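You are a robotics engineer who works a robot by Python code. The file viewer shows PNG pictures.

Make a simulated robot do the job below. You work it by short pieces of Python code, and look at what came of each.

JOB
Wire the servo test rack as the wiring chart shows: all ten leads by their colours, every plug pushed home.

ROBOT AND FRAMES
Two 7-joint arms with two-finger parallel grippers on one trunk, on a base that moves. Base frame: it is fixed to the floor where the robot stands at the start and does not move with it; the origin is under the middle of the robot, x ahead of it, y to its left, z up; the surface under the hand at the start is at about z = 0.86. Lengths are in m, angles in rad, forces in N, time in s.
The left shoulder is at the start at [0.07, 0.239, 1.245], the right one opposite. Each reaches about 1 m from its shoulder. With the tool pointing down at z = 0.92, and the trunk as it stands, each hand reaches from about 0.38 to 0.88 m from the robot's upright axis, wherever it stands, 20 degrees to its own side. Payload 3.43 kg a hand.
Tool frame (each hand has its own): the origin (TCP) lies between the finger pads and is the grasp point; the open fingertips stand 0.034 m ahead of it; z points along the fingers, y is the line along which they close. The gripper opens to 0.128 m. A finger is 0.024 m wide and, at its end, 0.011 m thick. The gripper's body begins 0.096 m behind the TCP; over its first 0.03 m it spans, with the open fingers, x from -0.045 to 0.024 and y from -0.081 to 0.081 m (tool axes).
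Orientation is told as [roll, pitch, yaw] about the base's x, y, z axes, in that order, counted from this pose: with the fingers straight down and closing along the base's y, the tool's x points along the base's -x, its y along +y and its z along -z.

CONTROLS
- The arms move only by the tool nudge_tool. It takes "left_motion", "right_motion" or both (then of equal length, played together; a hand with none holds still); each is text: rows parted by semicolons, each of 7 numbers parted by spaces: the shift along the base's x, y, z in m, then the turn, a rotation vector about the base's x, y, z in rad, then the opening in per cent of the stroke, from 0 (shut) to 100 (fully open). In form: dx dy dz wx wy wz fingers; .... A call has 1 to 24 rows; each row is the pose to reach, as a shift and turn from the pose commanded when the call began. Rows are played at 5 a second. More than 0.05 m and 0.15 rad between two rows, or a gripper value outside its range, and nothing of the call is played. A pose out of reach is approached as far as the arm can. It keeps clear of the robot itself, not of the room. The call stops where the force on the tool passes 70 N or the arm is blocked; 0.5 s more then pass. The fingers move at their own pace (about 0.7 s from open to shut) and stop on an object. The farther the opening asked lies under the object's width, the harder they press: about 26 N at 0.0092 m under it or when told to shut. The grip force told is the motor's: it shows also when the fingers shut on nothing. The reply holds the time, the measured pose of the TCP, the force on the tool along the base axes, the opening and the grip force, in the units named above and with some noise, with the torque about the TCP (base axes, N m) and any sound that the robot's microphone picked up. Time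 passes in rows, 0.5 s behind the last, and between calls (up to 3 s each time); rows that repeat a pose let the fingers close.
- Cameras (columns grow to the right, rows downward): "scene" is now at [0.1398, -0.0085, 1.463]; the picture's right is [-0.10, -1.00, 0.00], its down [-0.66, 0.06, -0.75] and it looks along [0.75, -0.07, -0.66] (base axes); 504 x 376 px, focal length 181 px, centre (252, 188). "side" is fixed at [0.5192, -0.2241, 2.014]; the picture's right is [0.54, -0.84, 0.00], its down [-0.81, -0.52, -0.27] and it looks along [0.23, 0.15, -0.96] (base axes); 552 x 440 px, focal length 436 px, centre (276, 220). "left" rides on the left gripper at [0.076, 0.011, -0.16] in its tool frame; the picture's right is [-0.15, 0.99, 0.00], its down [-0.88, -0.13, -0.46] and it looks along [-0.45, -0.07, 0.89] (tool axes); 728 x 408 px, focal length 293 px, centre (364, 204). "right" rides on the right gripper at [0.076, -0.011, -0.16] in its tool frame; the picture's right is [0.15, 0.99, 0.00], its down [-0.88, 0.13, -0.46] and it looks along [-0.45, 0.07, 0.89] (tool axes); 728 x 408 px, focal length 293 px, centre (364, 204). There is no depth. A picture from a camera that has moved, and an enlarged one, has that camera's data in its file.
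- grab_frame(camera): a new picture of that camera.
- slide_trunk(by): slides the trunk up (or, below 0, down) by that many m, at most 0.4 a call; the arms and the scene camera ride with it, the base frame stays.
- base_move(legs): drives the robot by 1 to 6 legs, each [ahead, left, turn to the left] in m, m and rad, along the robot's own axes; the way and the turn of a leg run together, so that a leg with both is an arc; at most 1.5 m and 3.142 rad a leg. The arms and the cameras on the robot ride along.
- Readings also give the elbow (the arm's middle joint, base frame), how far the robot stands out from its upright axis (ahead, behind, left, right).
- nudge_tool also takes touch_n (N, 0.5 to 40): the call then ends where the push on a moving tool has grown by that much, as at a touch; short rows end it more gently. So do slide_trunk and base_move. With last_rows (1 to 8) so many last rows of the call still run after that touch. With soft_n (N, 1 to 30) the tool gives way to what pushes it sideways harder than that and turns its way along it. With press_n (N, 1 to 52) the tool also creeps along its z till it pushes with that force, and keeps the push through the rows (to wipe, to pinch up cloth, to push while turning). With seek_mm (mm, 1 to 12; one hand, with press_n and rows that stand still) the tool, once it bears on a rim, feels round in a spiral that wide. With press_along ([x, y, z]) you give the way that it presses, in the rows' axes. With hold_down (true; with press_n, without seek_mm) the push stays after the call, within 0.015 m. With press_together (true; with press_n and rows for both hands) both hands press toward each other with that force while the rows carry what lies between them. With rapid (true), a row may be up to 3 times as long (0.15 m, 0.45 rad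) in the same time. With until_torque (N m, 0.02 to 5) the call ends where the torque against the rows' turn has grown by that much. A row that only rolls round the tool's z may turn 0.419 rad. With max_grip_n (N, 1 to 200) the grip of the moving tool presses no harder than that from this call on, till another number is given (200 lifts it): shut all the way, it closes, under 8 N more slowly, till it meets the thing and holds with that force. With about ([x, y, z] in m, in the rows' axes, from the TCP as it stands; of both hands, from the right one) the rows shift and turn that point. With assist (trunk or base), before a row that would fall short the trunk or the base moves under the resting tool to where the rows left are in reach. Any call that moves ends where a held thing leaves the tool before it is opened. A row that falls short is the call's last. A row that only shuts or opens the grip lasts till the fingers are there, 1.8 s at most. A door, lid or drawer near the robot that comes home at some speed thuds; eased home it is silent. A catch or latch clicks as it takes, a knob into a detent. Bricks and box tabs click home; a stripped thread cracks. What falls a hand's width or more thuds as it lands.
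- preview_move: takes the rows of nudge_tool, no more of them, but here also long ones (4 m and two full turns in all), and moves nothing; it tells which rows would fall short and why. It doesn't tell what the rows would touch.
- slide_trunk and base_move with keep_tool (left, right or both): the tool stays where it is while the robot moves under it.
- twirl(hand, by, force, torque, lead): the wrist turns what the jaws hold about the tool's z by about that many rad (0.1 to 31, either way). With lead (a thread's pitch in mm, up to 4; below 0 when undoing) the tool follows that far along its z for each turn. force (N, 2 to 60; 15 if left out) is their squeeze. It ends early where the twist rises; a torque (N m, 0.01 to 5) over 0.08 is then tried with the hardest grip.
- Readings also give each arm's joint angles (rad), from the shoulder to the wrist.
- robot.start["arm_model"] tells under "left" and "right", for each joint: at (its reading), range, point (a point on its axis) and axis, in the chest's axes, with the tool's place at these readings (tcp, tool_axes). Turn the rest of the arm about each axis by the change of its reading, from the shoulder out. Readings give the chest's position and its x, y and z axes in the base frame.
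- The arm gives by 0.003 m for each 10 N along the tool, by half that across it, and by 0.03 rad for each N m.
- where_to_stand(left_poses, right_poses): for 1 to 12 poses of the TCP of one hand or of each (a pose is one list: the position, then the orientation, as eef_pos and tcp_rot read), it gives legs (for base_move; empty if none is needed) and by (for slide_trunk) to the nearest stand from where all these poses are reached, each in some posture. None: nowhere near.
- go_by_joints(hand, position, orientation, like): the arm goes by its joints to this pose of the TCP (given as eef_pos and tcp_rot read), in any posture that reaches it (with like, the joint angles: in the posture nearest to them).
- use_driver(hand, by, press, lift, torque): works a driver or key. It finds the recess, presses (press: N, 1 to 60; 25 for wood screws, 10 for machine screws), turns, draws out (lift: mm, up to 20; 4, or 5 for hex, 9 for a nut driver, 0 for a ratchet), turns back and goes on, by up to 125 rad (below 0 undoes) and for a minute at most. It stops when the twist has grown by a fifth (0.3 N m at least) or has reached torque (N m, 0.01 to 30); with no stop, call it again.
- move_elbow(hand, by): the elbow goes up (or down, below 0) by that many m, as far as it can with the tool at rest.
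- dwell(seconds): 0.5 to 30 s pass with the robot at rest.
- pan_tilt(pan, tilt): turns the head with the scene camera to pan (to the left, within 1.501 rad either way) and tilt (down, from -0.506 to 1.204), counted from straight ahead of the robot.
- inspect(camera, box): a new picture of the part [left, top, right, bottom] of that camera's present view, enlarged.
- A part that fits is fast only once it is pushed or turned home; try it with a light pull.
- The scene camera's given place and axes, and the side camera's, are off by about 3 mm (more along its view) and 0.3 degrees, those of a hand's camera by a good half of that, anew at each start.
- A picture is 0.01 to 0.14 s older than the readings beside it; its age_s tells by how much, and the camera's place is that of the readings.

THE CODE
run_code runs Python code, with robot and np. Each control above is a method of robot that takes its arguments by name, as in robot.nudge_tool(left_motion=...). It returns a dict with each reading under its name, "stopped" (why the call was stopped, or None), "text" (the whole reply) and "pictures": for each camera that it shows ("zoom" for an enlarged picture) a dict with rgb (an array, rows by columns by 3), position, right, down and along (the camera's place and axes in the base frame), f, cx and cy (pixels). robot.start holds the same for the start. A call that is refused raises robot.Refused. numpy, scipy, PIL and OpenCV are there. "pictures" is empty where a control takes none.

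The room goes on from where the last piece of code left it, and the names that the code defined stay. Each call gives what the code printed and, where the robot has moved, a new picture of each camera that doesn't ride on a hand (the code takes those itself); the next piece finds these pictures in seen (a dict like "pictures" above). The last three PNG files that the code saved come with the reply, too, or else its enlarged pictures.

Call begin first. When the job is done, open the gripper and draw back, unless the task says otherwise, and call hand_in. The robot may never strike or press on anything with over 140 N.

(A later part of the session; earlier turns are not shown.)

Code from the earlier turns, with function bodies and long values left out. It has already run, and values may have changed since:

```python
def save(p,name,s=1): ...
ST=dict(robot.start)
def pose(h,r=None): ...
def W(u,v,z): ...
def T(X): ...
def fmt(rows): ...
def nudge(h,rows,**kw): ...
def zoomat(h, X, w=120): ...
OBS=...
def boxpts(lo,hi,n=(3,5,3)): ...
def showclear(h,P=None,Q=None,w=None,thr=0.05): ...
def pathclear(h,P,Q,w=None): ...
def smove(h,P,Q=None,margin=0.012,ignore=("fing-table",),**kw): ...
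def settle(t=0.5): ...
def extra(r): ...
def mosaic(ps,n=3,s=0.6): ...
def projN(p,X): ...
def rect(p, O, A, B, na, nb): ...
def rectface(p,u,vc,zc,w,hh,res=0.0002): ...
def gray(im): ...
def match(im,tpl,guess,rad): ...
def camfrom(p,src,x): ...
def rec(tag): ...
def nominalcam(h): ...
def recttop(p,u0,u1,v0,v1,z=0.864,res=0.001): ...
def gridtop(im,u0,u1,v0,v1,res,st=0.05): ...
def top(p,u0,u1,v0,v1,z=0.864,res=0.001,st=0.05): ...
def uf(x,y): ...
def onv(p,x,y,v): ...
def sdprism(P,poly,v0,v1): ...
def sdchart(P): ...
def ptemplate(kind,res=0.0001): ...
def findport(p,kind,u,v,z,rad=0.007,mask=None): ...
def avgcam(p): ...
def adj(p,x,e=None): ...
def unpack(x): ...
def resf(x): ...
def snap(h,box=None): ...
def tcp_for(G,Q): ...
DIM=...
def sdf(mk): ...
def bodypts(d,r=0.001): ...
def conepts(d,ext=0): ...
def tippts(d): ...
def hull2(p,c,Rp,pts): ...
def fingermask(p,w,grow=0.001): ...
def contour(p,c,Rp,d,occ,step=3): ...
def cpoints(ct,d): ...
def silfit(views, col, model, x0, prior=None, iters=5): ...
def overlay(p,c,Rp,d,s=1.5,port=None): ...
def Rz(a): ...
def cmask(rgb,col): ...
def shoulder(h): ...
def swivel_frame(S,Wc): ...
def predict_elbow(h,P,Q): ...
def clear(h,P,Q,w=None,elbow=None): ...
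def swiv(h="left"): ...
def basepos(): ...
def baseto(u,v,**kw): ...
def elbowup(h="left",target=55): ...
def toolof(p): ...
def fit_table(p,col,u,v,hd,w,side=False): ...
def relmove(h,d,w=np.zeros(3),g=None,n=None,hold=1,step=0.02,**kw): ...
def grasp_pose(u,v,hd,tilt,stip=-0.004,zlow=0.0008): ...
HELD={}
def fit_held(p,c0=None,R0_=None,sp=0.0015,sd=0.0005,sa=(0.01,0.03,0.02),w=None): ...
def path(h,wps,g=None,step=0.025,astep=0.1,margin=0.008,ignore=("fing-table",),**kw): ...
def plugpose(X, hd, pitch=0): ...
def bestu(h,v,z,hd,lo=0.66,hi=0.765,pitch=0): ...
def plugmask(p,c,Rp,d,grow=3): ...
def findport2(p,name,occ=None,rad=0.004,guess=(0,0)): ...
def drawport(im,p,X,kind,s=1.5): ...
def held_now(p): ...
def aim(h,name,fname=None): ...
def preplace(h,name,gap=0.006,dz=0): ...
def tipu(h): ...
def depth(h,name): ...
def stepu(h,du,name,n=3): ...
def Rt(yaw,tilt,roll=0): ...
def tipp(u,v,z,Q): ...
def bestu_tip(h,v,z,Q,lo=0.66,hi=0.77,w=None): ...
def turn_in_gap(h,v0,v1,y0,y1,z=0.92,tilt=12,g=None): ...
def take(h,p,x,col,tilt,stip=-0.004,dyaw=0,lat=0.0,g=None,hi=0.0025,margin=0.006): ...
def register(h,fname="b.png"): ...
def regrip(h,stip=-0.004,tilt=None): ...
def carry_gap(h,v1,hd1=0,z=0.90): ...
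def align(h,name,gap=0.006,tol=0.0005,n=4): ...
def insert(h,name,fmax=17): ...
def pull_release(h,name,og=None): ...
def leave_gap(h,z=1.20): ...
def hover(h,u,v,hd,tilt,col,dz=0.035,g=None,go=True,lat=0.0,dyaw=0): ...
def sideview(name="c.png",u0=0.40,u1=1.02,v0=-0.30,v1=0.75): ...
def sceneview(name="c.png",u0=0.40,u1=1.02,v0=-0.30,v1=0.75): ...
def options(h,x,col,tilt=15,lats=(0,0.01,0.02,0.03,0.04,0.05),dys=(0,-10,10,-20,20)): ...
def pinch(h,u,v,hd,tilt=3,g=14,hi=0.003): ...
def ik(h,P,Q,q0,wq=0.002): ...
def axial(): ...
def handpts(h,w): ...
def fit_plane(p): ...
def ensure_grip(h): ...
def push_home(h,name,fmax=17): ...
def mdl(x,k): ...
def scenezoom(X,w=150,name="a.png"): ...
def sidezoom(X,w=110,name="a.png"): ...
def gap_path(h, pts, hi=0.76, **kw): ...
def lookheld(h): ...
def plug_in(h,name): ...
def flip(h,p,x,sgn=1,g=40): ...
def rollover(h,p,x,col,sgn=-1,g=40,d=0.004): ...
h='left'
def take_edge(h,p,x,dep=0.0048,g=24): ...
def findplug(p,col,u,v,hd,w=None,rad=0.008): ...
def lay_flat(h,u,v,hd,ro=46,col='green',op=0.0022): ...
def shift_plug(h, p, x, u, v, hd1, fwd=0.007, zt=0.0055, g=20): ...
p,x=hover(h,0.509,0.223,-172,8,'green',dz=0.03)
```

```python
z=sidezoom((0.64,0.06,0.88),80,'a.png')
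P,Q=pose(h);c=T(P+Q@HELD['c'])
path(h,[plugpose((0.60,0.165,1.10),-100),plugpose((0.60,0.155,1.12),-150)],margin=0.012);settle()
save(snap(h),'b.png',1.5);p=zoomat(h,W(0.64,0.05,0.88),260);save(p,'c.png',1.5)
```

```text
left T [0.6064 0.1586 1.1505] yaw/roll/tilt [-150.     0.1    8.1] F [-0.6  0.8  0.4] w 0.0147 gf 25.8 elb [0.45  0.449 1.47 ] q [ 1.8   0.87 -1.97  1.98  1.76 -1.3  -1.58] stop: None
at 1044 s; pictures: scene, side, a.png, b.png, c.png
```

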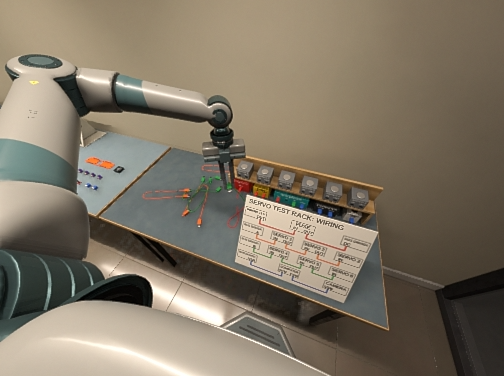

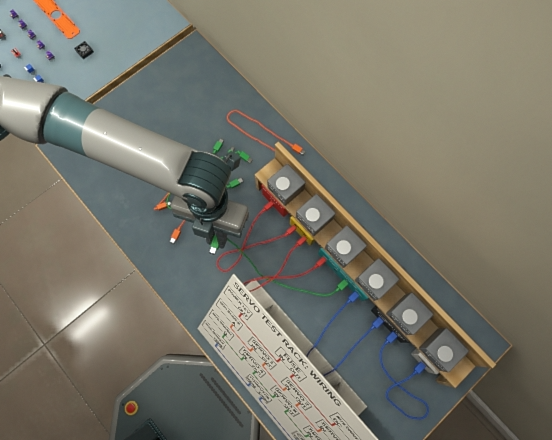

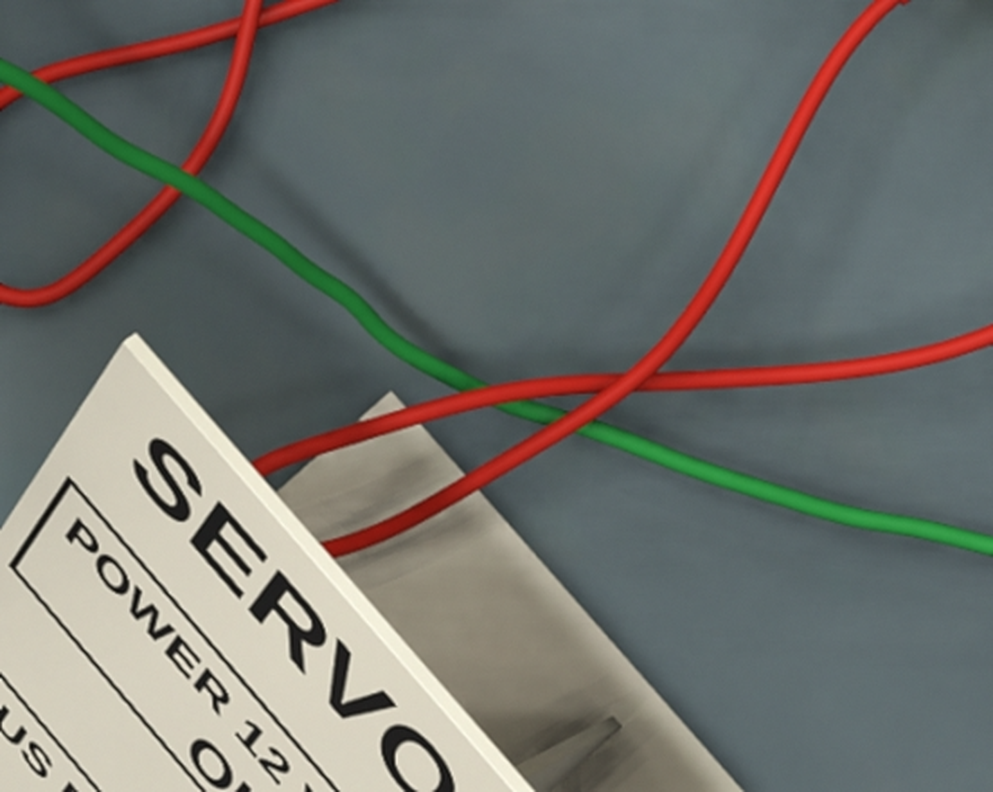

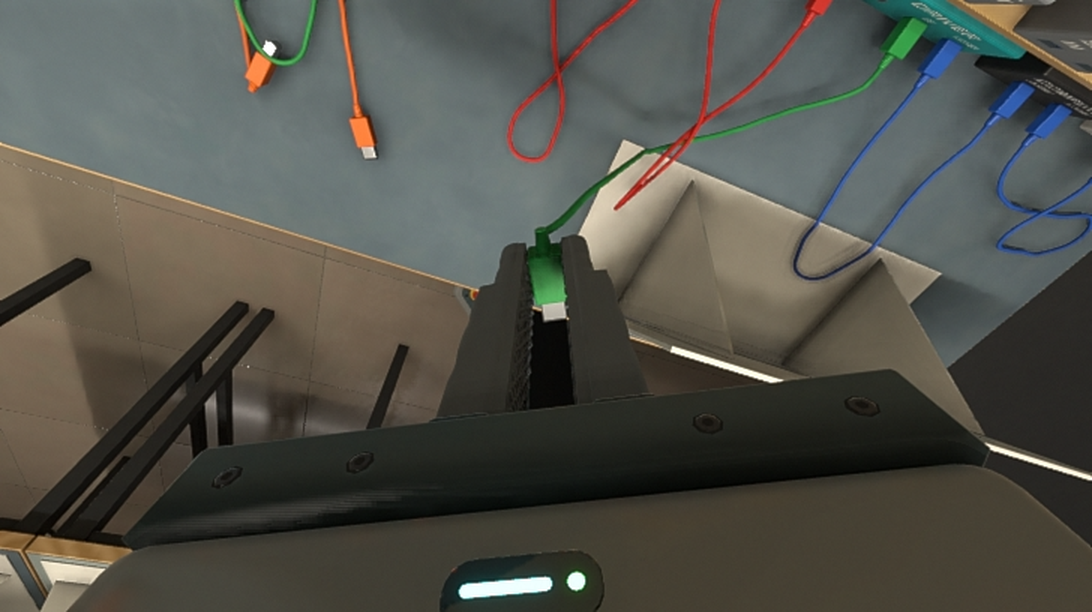

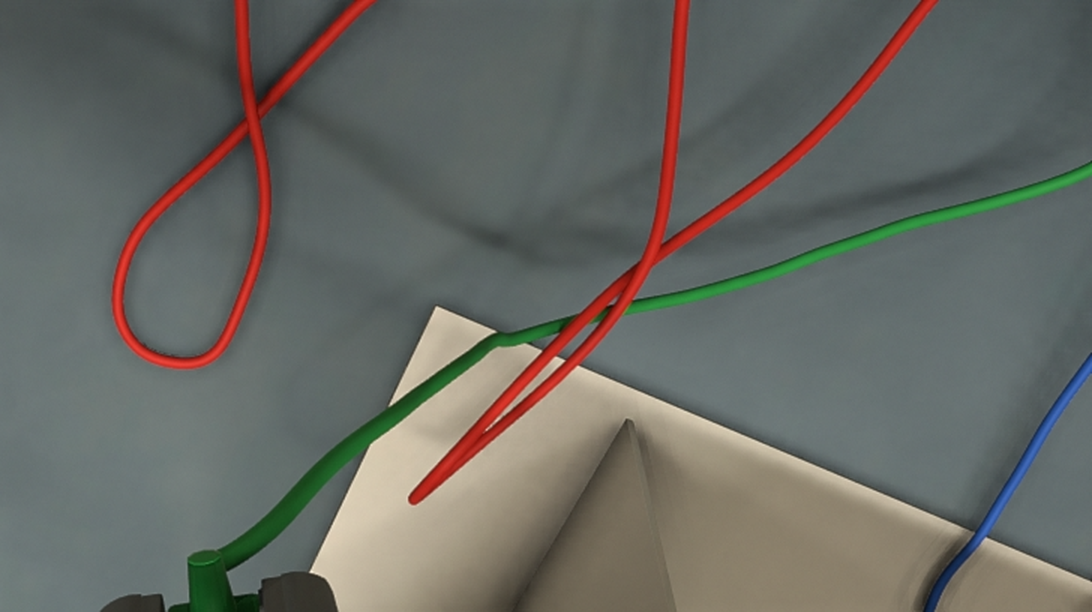

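```python
path(h,[plugpose((0.55,0.19,1.02),-160),plugpose((0.47,0.185,0.96),-170),plugpose((0.44,0.165,0.97),-170)],margin=0.012,step=0.012);settle()
save(snap(h),'a.png',1.5)
path(h,[plugpose((0.445,0.16,1.03),-170)],margin=0.012,step=0.01);settle()
save(snap(h),'b.png',1.5);z=sidezoom((0.62,0.08,0.88),120,'c.png')
```

```text
left T [0.4474 0.1645 0.9983] yaw/roll/tilt [-170.1    0.     8.2] F [ 0.1 -0.2 -0.4] w 0.0147 gf 25.8 elb [0.431 0.468 1.387] q [ 1.52  0.93 -2.16  2.32  1.24 -1.13 -1.53] stop: None
left T [0.4537 0.1603 1.0582] yaw/roll/tilt [-170.2   -0.1    7.8] F [ 0.1 -0.8  0.4] w 0.0147 gf 25.5 elb [0.422 0.474 1.421] q [ 1.63  0.96 -2.1   2.39  1.37 -1.22 -1.54] stop: None
at 1053 s; pictures: scene, side, a.png, b.png, c.png
```

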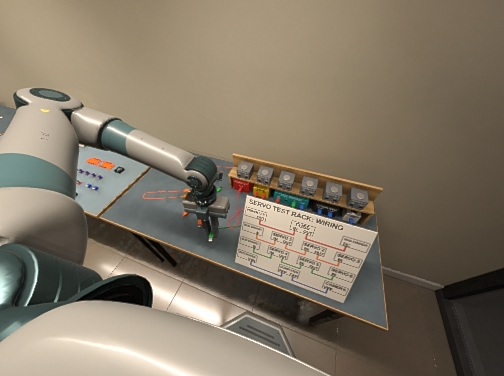

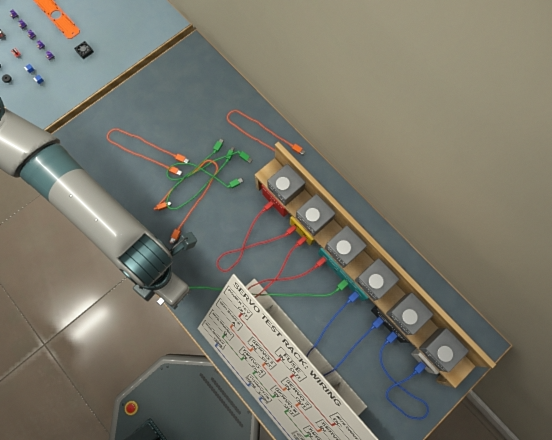

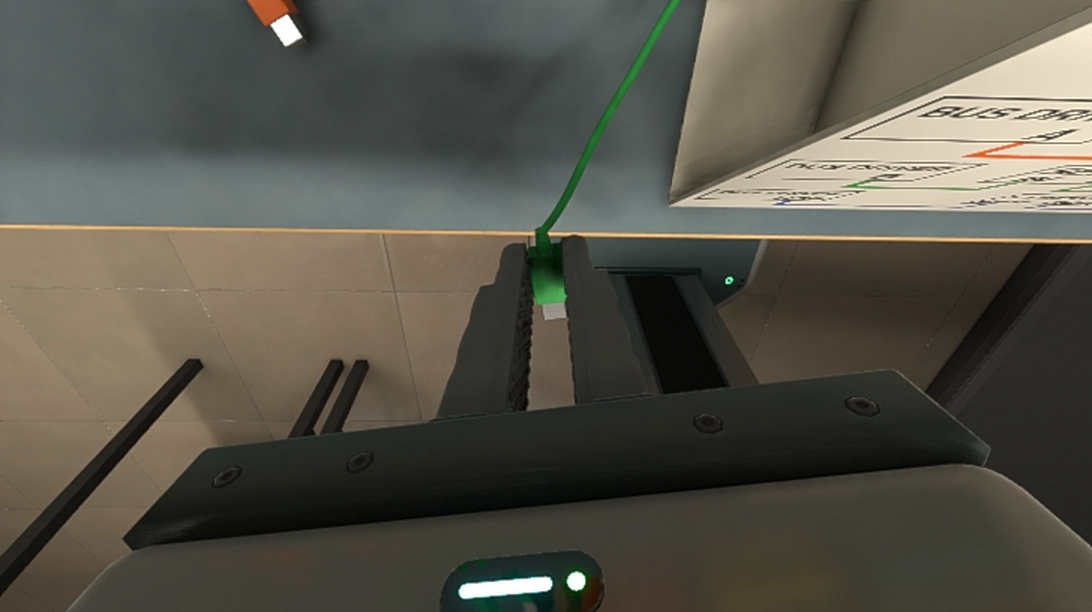

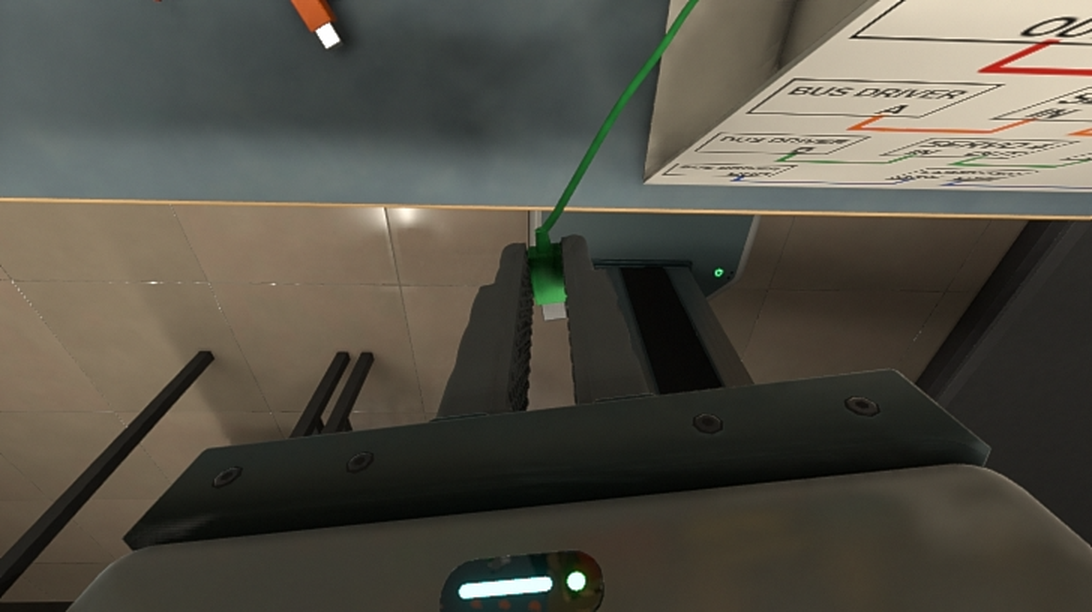

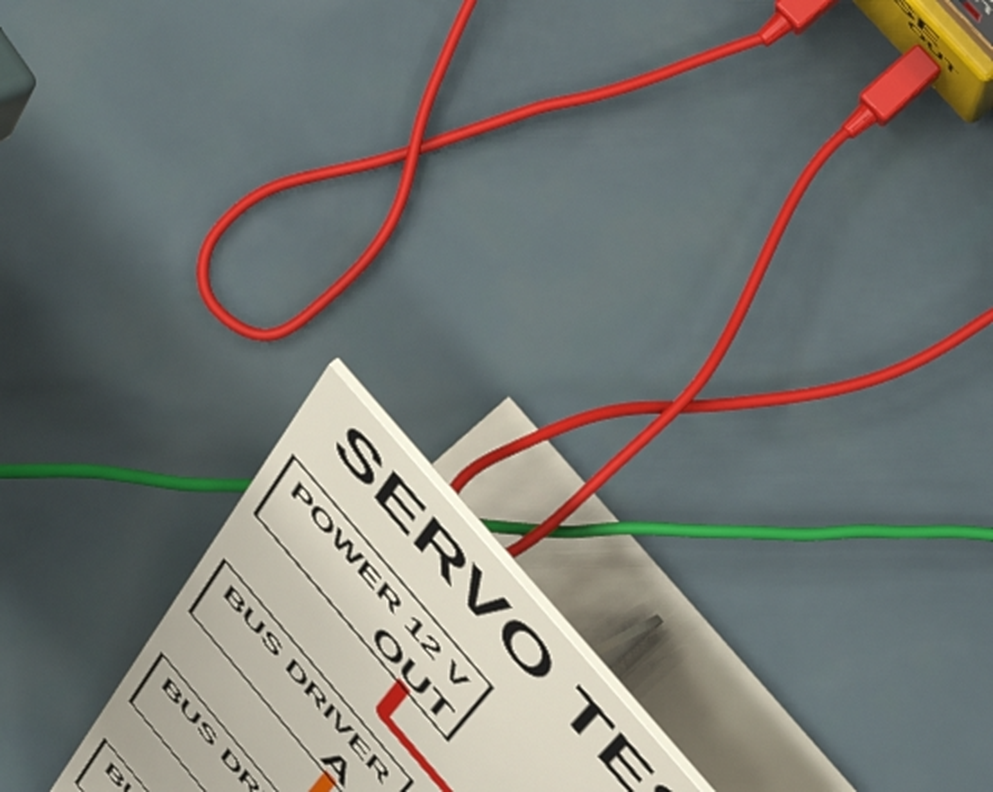

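```python
def put_down(h,u,v,hd,lift=0.035):
    H=DIM[HELD["col"]]["H"]
    path(h,[plugpose((u,v,0.86+H/2+0.006),hd)]);settle()
    r=nudge(h,[[0,0,-0.002*k,0,0,0,0] for k in range(1,7)],touch_n=2);P,Q=pose(h);print("touch",bool(r["stopped"]),np.round(T(P+Q@HELD["c"]),4))
    g=(DIM[HELD["col"]]["W"]+0.012)/0.00128
    nudge(h,[[0,0,0.0005,0,0,0,g]]*2+[[0,0,0.012,0,0,0,g],[0,0,lift,0,0,0,g]])
path(h,[plugpose((0.445,0.165,0.92),-185)],margin=0.012,step=0.015)
put_down(h,0.445,0.17,-190)
path(h,[tipp(0.50,0.20,0.96,Rt(-170,8)),tipp(0.60,0.19,1.05,Rt(-150,8))],g=15);settle()
save(snap(h),'b.png',1.5);z=sideview('c.png',v0=-0.35,v1=0.5)
```

```text
left T [0.4519 0.1655 0.952 ] yaw/roll/tilt [175.    0.4   7.8] F [ 0.2 -0.8 -0.7] w 0.0147 gf 26.1 elb [0.441 0.457 1.355] q [ 1.42  0.89 -2.17  2.24  1.15 -1.12 -1.77] stop: None
left T [0.4522 0.1684 0.9008] yaw/roll/tilt [170.3  -0.4   7.9] F [-0.4  0.2  0. ] w 0.0147 gf 26.6 elb [0.449 0.439 1.327] q [ 1.33  0.83 -2.19  2.14  1.07 -1.07 -1.84] stop: None
  | stopped in row 5 (left hand): the force on the tool changed by as much as was asked; the commanded pose now lies on the row's line, as far along as the tool got
touch True [0.4454 0.1697 0.8662]
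left T [0.6019 0.1926 1.0829] yaw/roll/tilt [-150.5    0.1    7.9] F [-0.1 -0.4 -0.1] w 0.019 gf 0.2 elb [0.435 0.465 1.431] q [ 1.66  0.93 -1.98  1.96  1.64 -1.24 -1.64] stop: None
at 1063 s; pictures: scene, side, b.png, c.png
```

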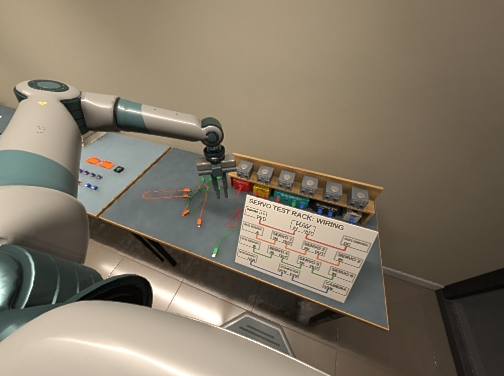

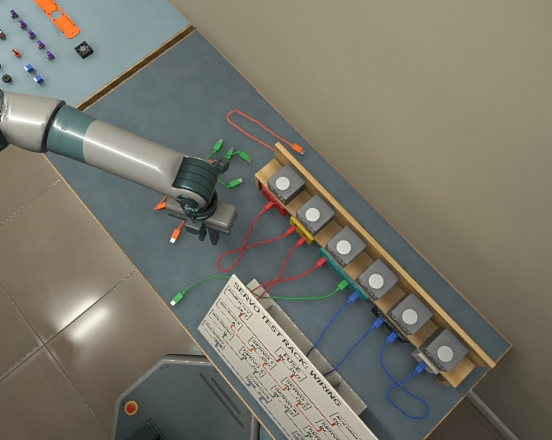

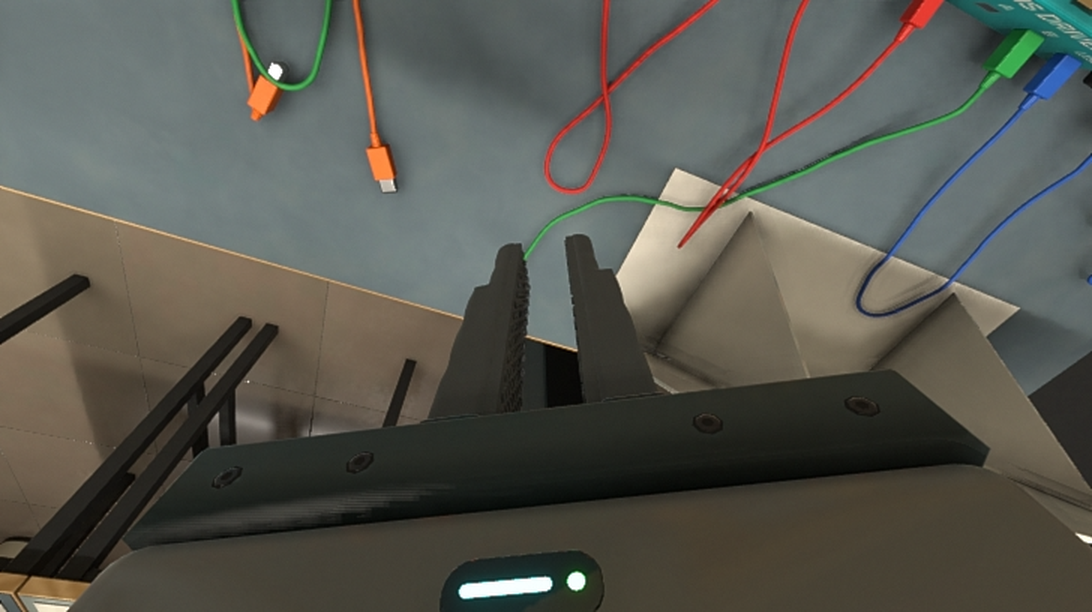

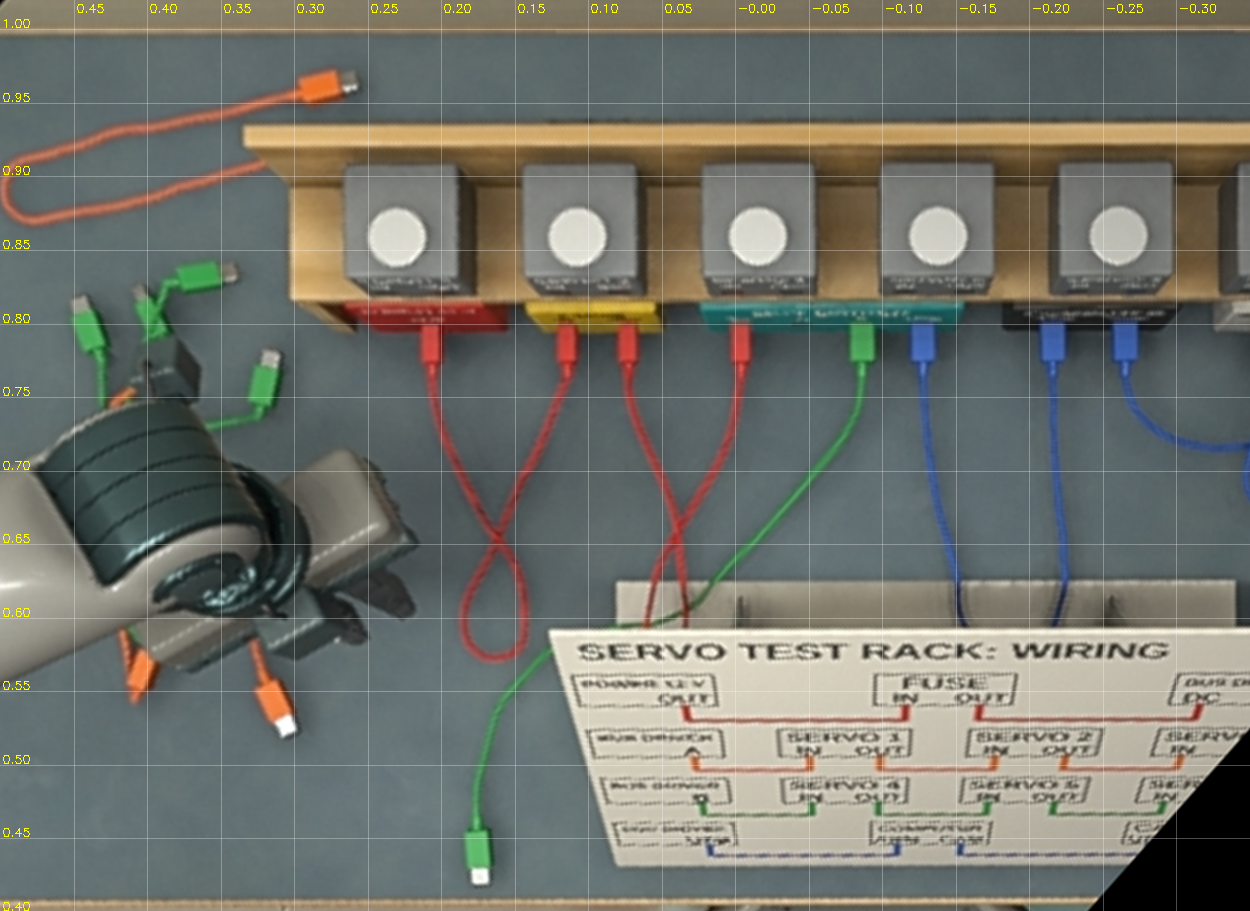

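```python
Q=Rt(-180,10)
for X in [(0.678,0.0,0.864),(0.678,0.0,0.95),(0.68,0.11,0.864),(0.69,0.15,1.0)]: showclear(h,*tipp(*X,Q),w=0.0,thr=0.04)
path(h,[tipp(0.68,0.17,1.02,Q),tipp(0.68,0.08,0.95,Q),tipp(0.68,0.002,0.93,Q)],g=0,margin=0.012);elbowup();settle()
p=snap(h);save(top(p,0.56,0.80,-0.12,0.2,0.868,0.0003,0.02),'a.png');save(p,'b.png',1.5)
```

```text
clear: {'fing-table': 0.002, 'cam-rack': -0.012, 'neck-rack': 0.04}
  clear: {}
  clear: {'fing-table': 0.002, 'cam-rack': -0.012, 'neck-rack': 0.038}
  clear: {}
left T [0.6869 0.0018 0.9638] yaw/roll/tilt [-179.8   -0.3   10.3] F [ 0.5 -0.1  0.5] w 0.0002 gf 20.6 elb [0.561 0.259 1.347] q [ 1.43  0.35 -1.96  1.42  1.66 -1.21 -2.09] stop: None
swivel 54.6 [ 1.6   0.25 -2.29  1.42  1.93 -0.97 -2.15]
at 1069 s; pictures: scene, side, a.png, b.png
```

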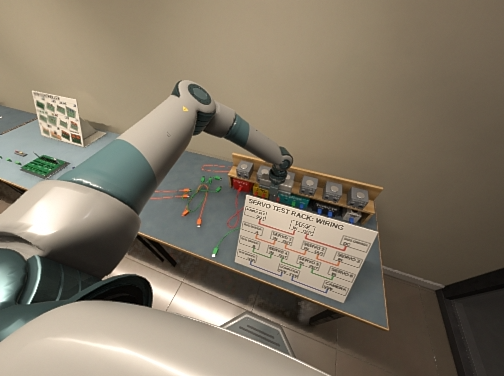

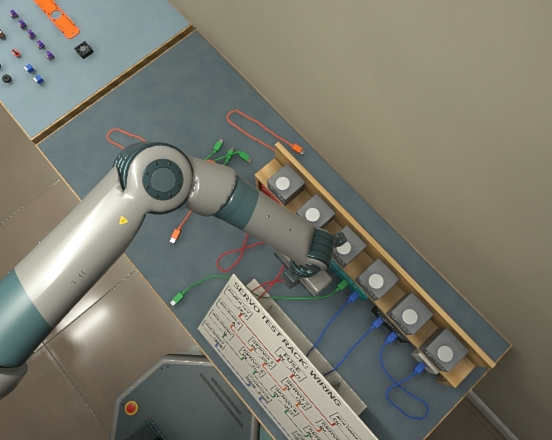

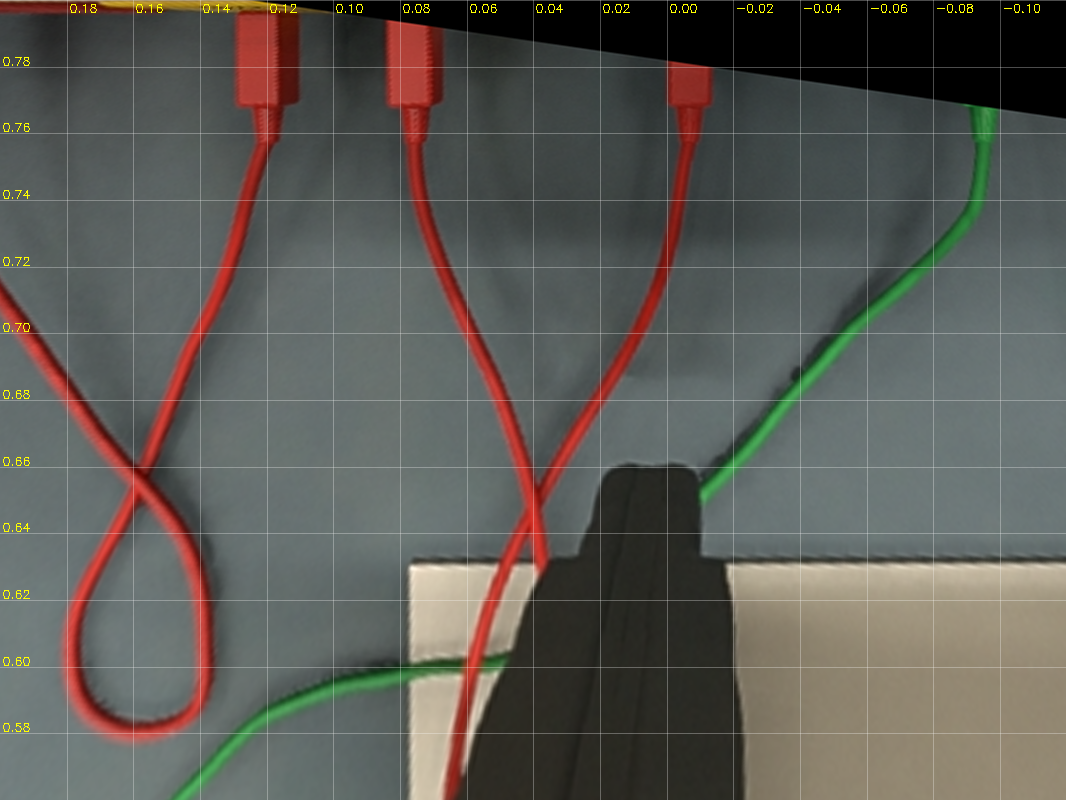

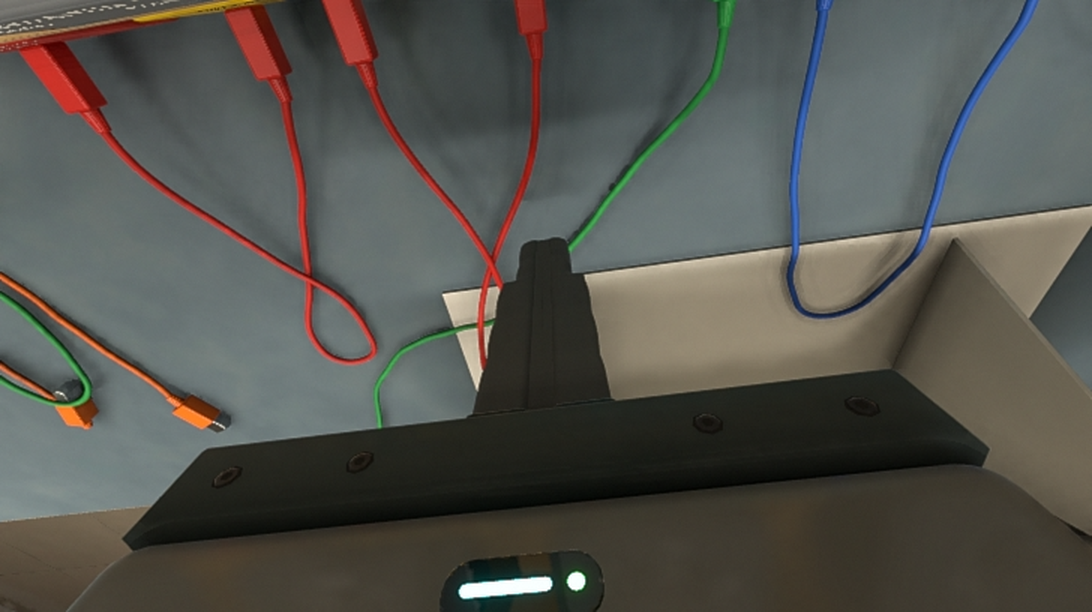

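```python
best=[]
for tl in (0,2,4,6):
    for u in (0.66,0.665,0.67,0.675,0.68):
        m_=min(min(x for k,x in clear(h,*tipp(u,v,0.868,Rt(-180,tl)),0.0).items() if 'table' not in k) for v in (0.005,0.06,0.11))
        best.append((round(m_,3),tl,u))
best.sort(reverse=True);print(best[:6])
m_,tl,u=best[0];assert m_>0.015
Q=Rt(-180,tl)
path(h,[tipp(u,0.008,0.92,Q),tipp(u,0.008,0.868,Q)],margin=0.012,step=0.015)
path(h,[tipp(u,0.115,0.868,Q)],margin=0.012,step=0.01,touch_n=4)
settle();save(snap(h),'b.png',1.5)
path(h,[tipp(u,0.10,0.88,Q),tipp(u,0.07,0.95,Q),tipp(u+0.01,0.08,1.03,Rt(-180,8))],margin=0.012,step=0.015);settle()
p=snap(h);save(p,'a.png',1.5)
```

```text
[(np.float64(0.026), 2, 0.665), (np.float64(0.026), 0, 0.675), (np.float64(0.024), 0, 0.67), (np.float64(0.023), 4, 0.66), (np.float64(0.023), 2, 0.67), (np.float64(0.022), 2, 0.66)]
left T [0.6656 0.0092 0.9008] yaw/roll/tilt [-180.     0.2    1.9] F [-0.5 -0.4  0.2] w 0.0002 gf 20.2 elb [0.561 0.256 1.342] q [ 1.44  0.34 -2.17  1.54  1.48 -0.94 -1.89] stop: None
left T [0.6656 0.1132 0.9037] yaw/roll/tilt [-180.     0.2    1.9] F [ 0.7 -0.8 -0.8] w 0.0002 gf 20.2 elb [0.525 0.344 1.346] q [ 1.43  0.56 -2.14  1.6   1.44 -0.94 -2.04] stop: None
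left T [0.6797 0.0804 1.0633] yaw/roll/tilt [180.   -0.1   8. ] F [-0.2  0.5 -0.4] w 0.0002 gf 20.7 elb [0.534 0.337 1.432] q [ 1.66  0.55 -2.03  1.66  1.74 -1.22 -2.11] stop: None
at 1079 s; pictures: scene, side, b.png, a.png
```

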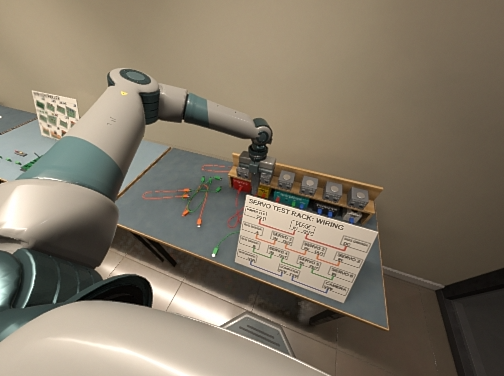

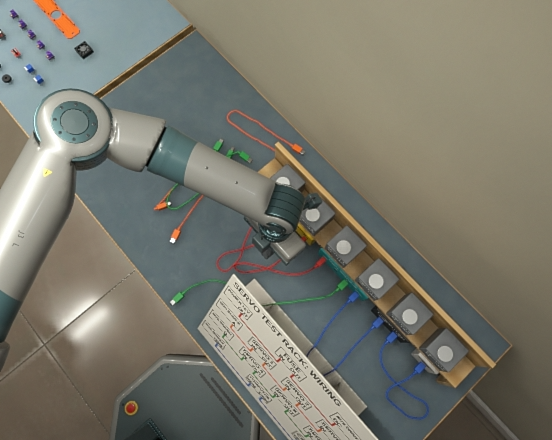

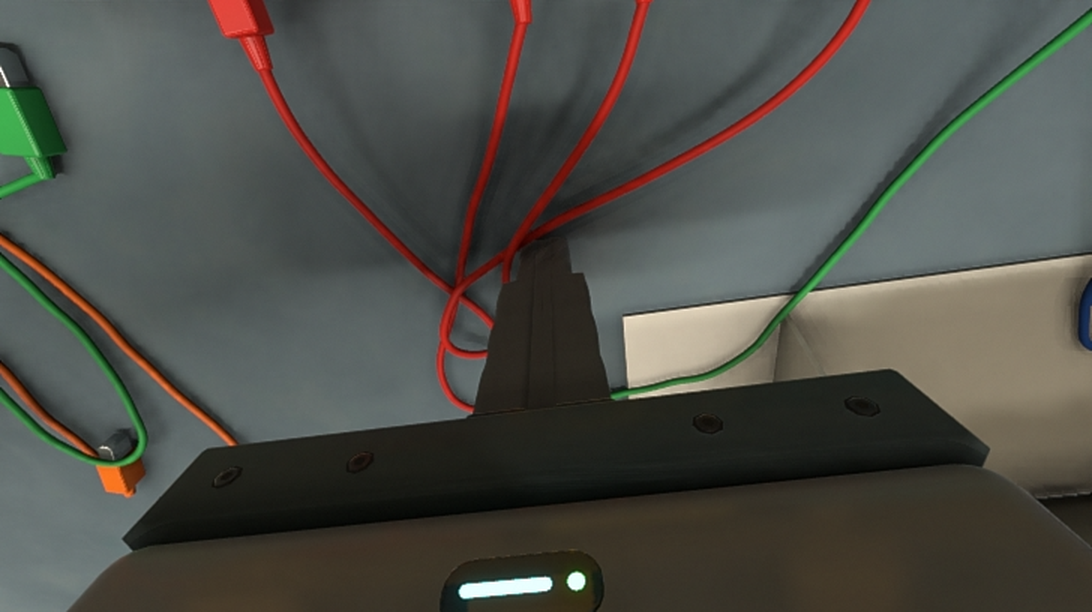

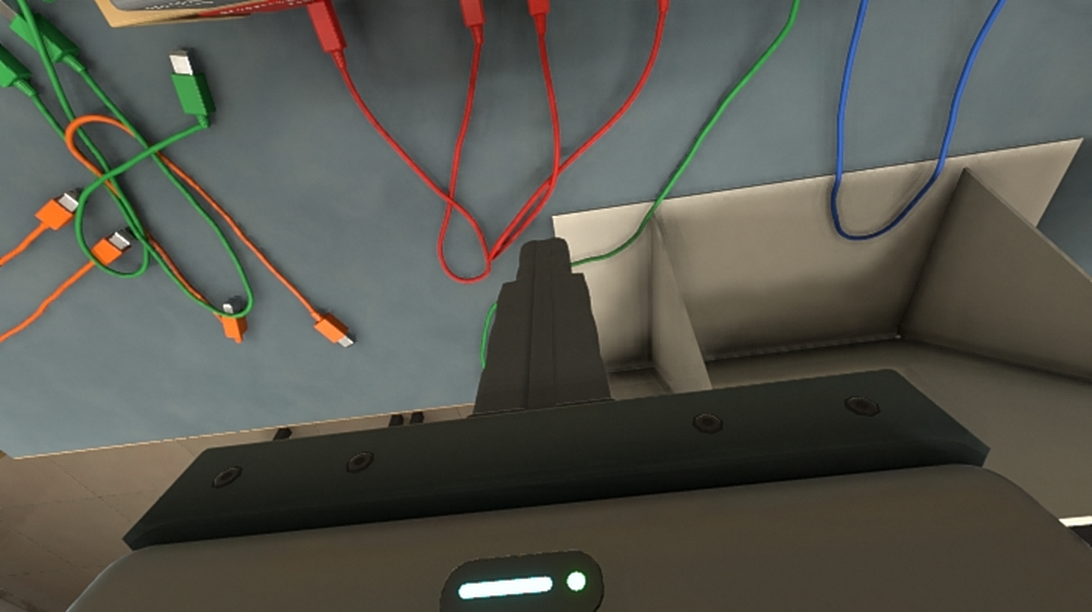

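```python
path(h,[tipp(0.66,0.20,1.03,Rt(-180,8)),tipp(0.47,0.20,0.98,Rt(-180,8))],g=25,margin=0.012)
p,x=hover(h,0.443,0.172,-180,8,'green',dz=0.03)
take(h,p,x,'green',8);ensure_grip(h)
hd=np.degrees(x[2])
path(h,[plugpose((x[0],x[1],0.90),hd),plugpose((0.445,0.16,1.02),-175),plugpose((0.50,0.15,1.11),-165),plugpose((0.58,0.13,1.18),-150),plugpose((0.65,0.09,1.21),-130)],margin=0.012,step=0.015);settle()
save(snap(h),'a.png',1.5);z=sidezoom((0.66,0.03,0.88),140,'c.png')
```

```text
left T [0.4734 0.2017 1.014 ] yaw/roll/tilt [180.   -0.1   8. ] F [-1.2 -0.4  0.4] w 0.0322 gf 0.1 elb [0.413 0.483 1.411] q [ 1.63  0.98 -2.22  2.26  1.34 -1.13 -1.85] stop: None
left T [0.4531 0.1709 0.9266] yaw/roll/tilt [-179.9   -0.2    8.1] F [-0.1  0.7  0.1] w 0.0322 gf 0.1 elb [0.439 0.455 1.338] q [ 1.36  0.89 -2.16  2.18  1.13 -1.09 -1.72] stop: None
plug on table u,v,hd [0.4457 0.1723] -179.3 q 0.97
  | stopped in row 9 (left hand): the force on the tool changed by as much as was asked; the commanded pose now lies on the row's line, as far along as the tool got
touch dz mm -1.5
left T [0.4546 0.1734 0.8956] yaw/roll/tilt [-179.1    0.2    8.1] F [-0.2  0.9  0.2] w 0.0149 gf 25.5 elb [0.435 0.452 1.321] q [ 1.31  0.87 -2.17  2.12  1.09 -1.04 -1.72] stop: None
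along its axis mm [-0.74  0.09] q 1.0
in hand: shift mm (plug axes) [-0.01  0.09  0.02] turn deg [ 0.   0.2 -0.1] q 1.0
axial mm 3.3 w 0.0149
left T [0.6555 0.0944 1.238 ] yaw/roll/tilt [-130.1   -0.1    8. ] F [ 0.6 -0.  -0.3] w 0.0149 gf 25.4 elb [0.484 0.401 1.514] q [ 1.89  0.72 -1.86  1.83  1.91 -1.39 -1.23] stop: None
at 1098 s; pictures: scene, side, b.png, a.png, c.png
```

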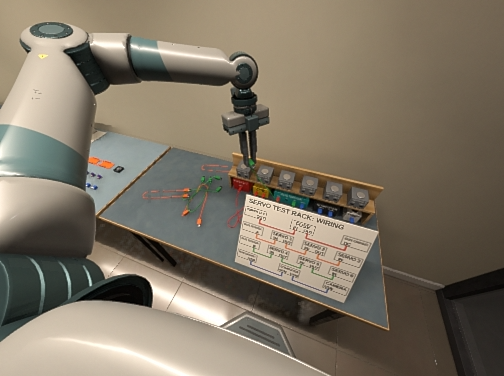

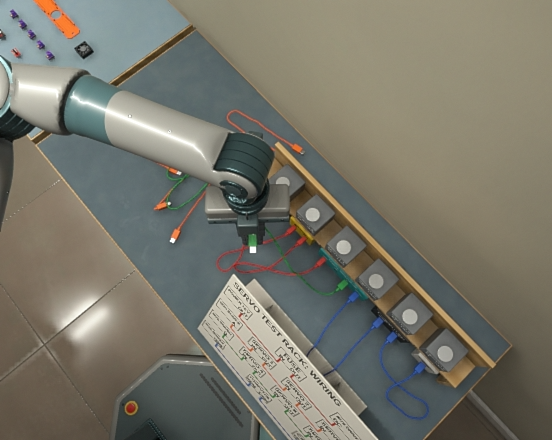

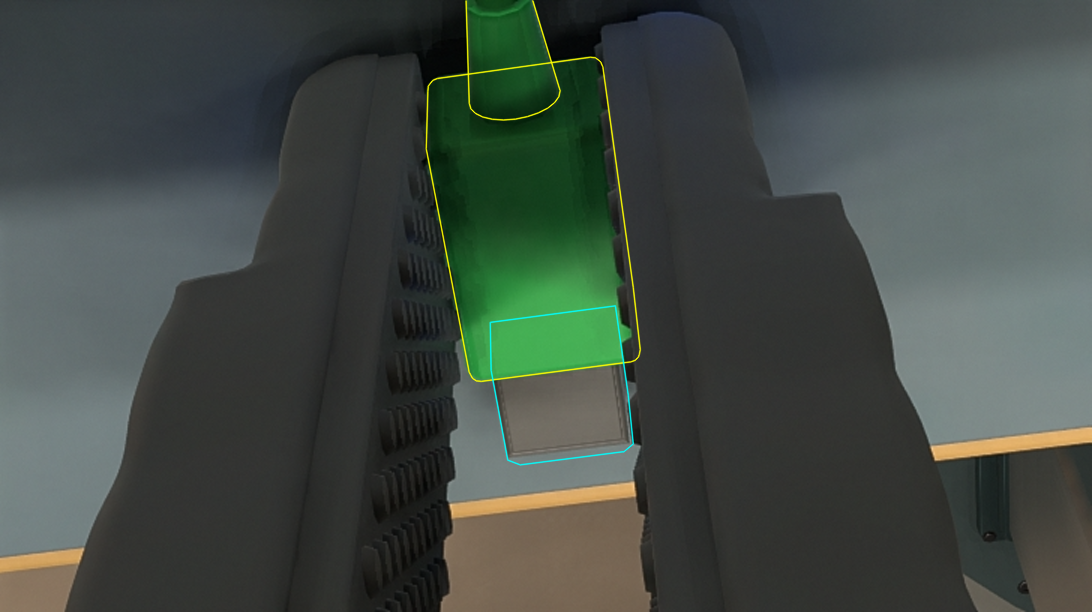

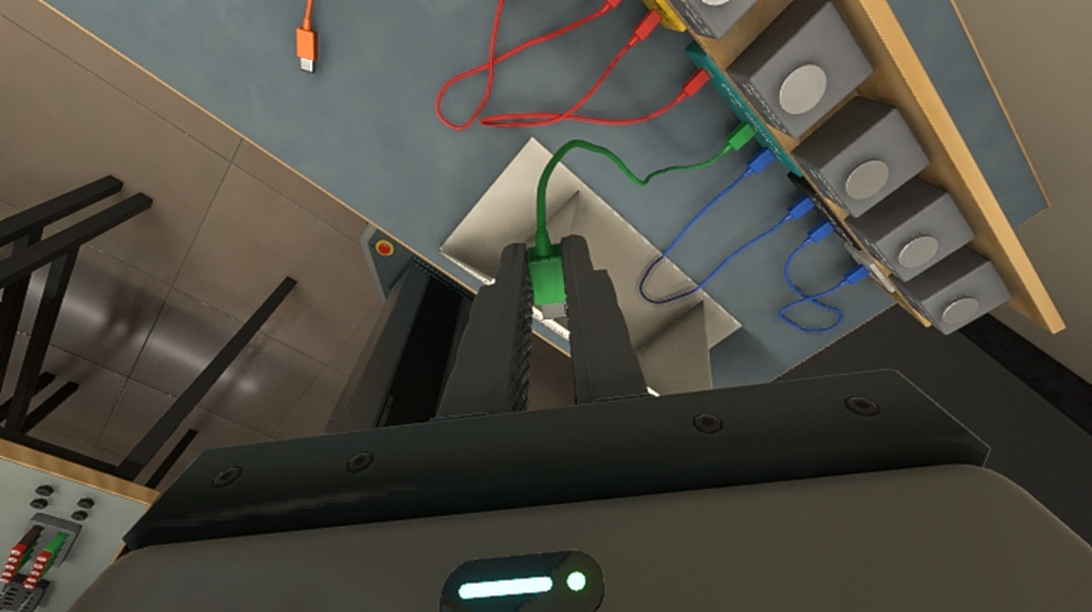

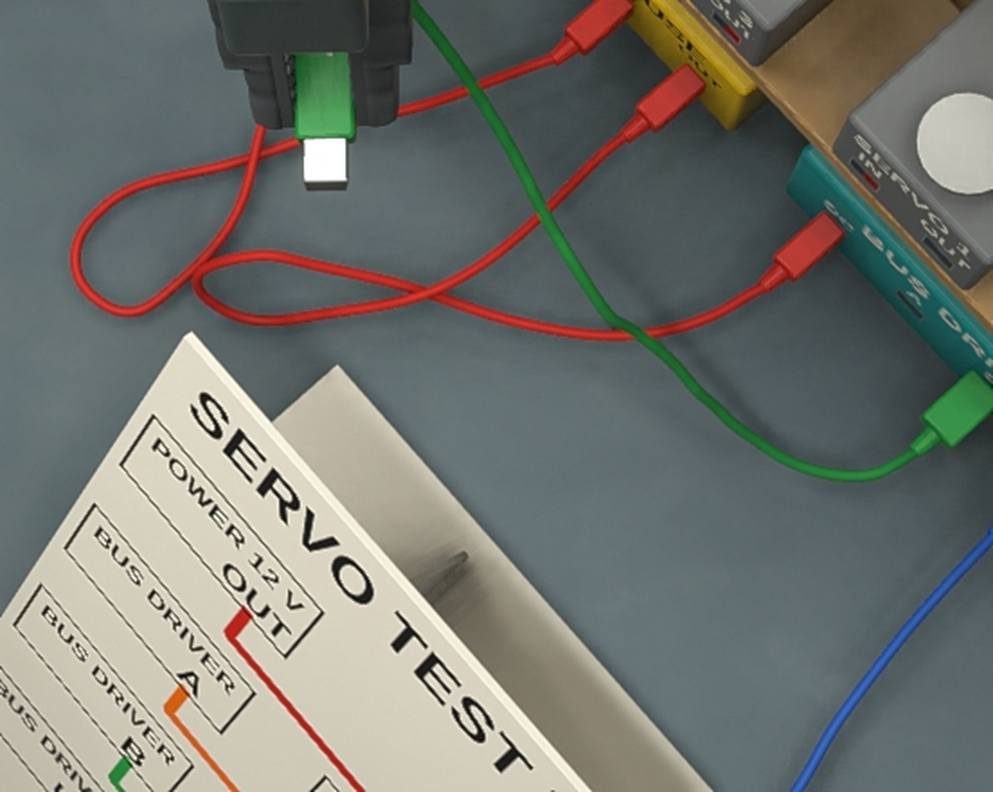

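```python
path(h,[plugpose((0.69,0.0,1.22),-70),plugpose((0.71,-0.12,1.22),0),plugpose((0.72,-0.25,1.18),0)],margin=0.012,step=0.02)
elbowup()
path(h,[plugpose((0.735,-0.235,1.06),0),plugpose((0.742,-0.218,0.99),0)],margin=0.012,step=0.015)
path(h,[preplace(h,'S4I',0.009)]);showclear(h,thr=0.04)
e=align(h,'S4I',gap=0.008,tol=0.0007)
save(snap(h),'c.png',1.5)
```

```text
left T [ 0.7112 -0.249   1.2086] yaw/roll/tilt [0.1 0.1 8.3] F [ 0.1 -0.4 -0.1] w 0.0149 gf 25.7 elb [0.552 0.053 1.555] q [ 1.94 -0.14 -2.04  1.32  1.94 -1.16  1.33] stop: None
swivel 53.8 [ 1.94 -0.14 -2.04  1.32  1.94 -1.16  1.33]
left T [ 0.7354 -0.2164  1.0196] yaw/roll/tilt [-0.5 -0.1  7.7] F [0.1 0.3 0. ] w 0.0149 gf 25.9 elb [0.575 0.059 1.417] q [ 1.61 -0.13 -2.15  1.21  1.7  -1.    1.32] stop: None
left T [ 0.7528 -0.2173  1.0126] yaw/roll/tilt [0.1 0.3 8. ] F [ 0.   0.2 -0.5] w 0.0149 gf 26.2 elb [0.574 0.051 1.409] q [ 1.58 -0.15 -2.15  1.12  1.7  -1.02  1.27] stop: None
  clear: {'fing-rack': 0.024}
in hand: shift mm (plug axes) [ 0.06  0.02 -0.1 ] turn deg [ 0.1  0.9 -0.2] q 0.97
S4I port-tip mm [9.   0.45 0.67] seen vs map [0.3 0.6] score 46 yaw/pitch/roll [0.  0.7 0.3]
at 1110 s; pictures: scene, side, a.png, c.png
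```

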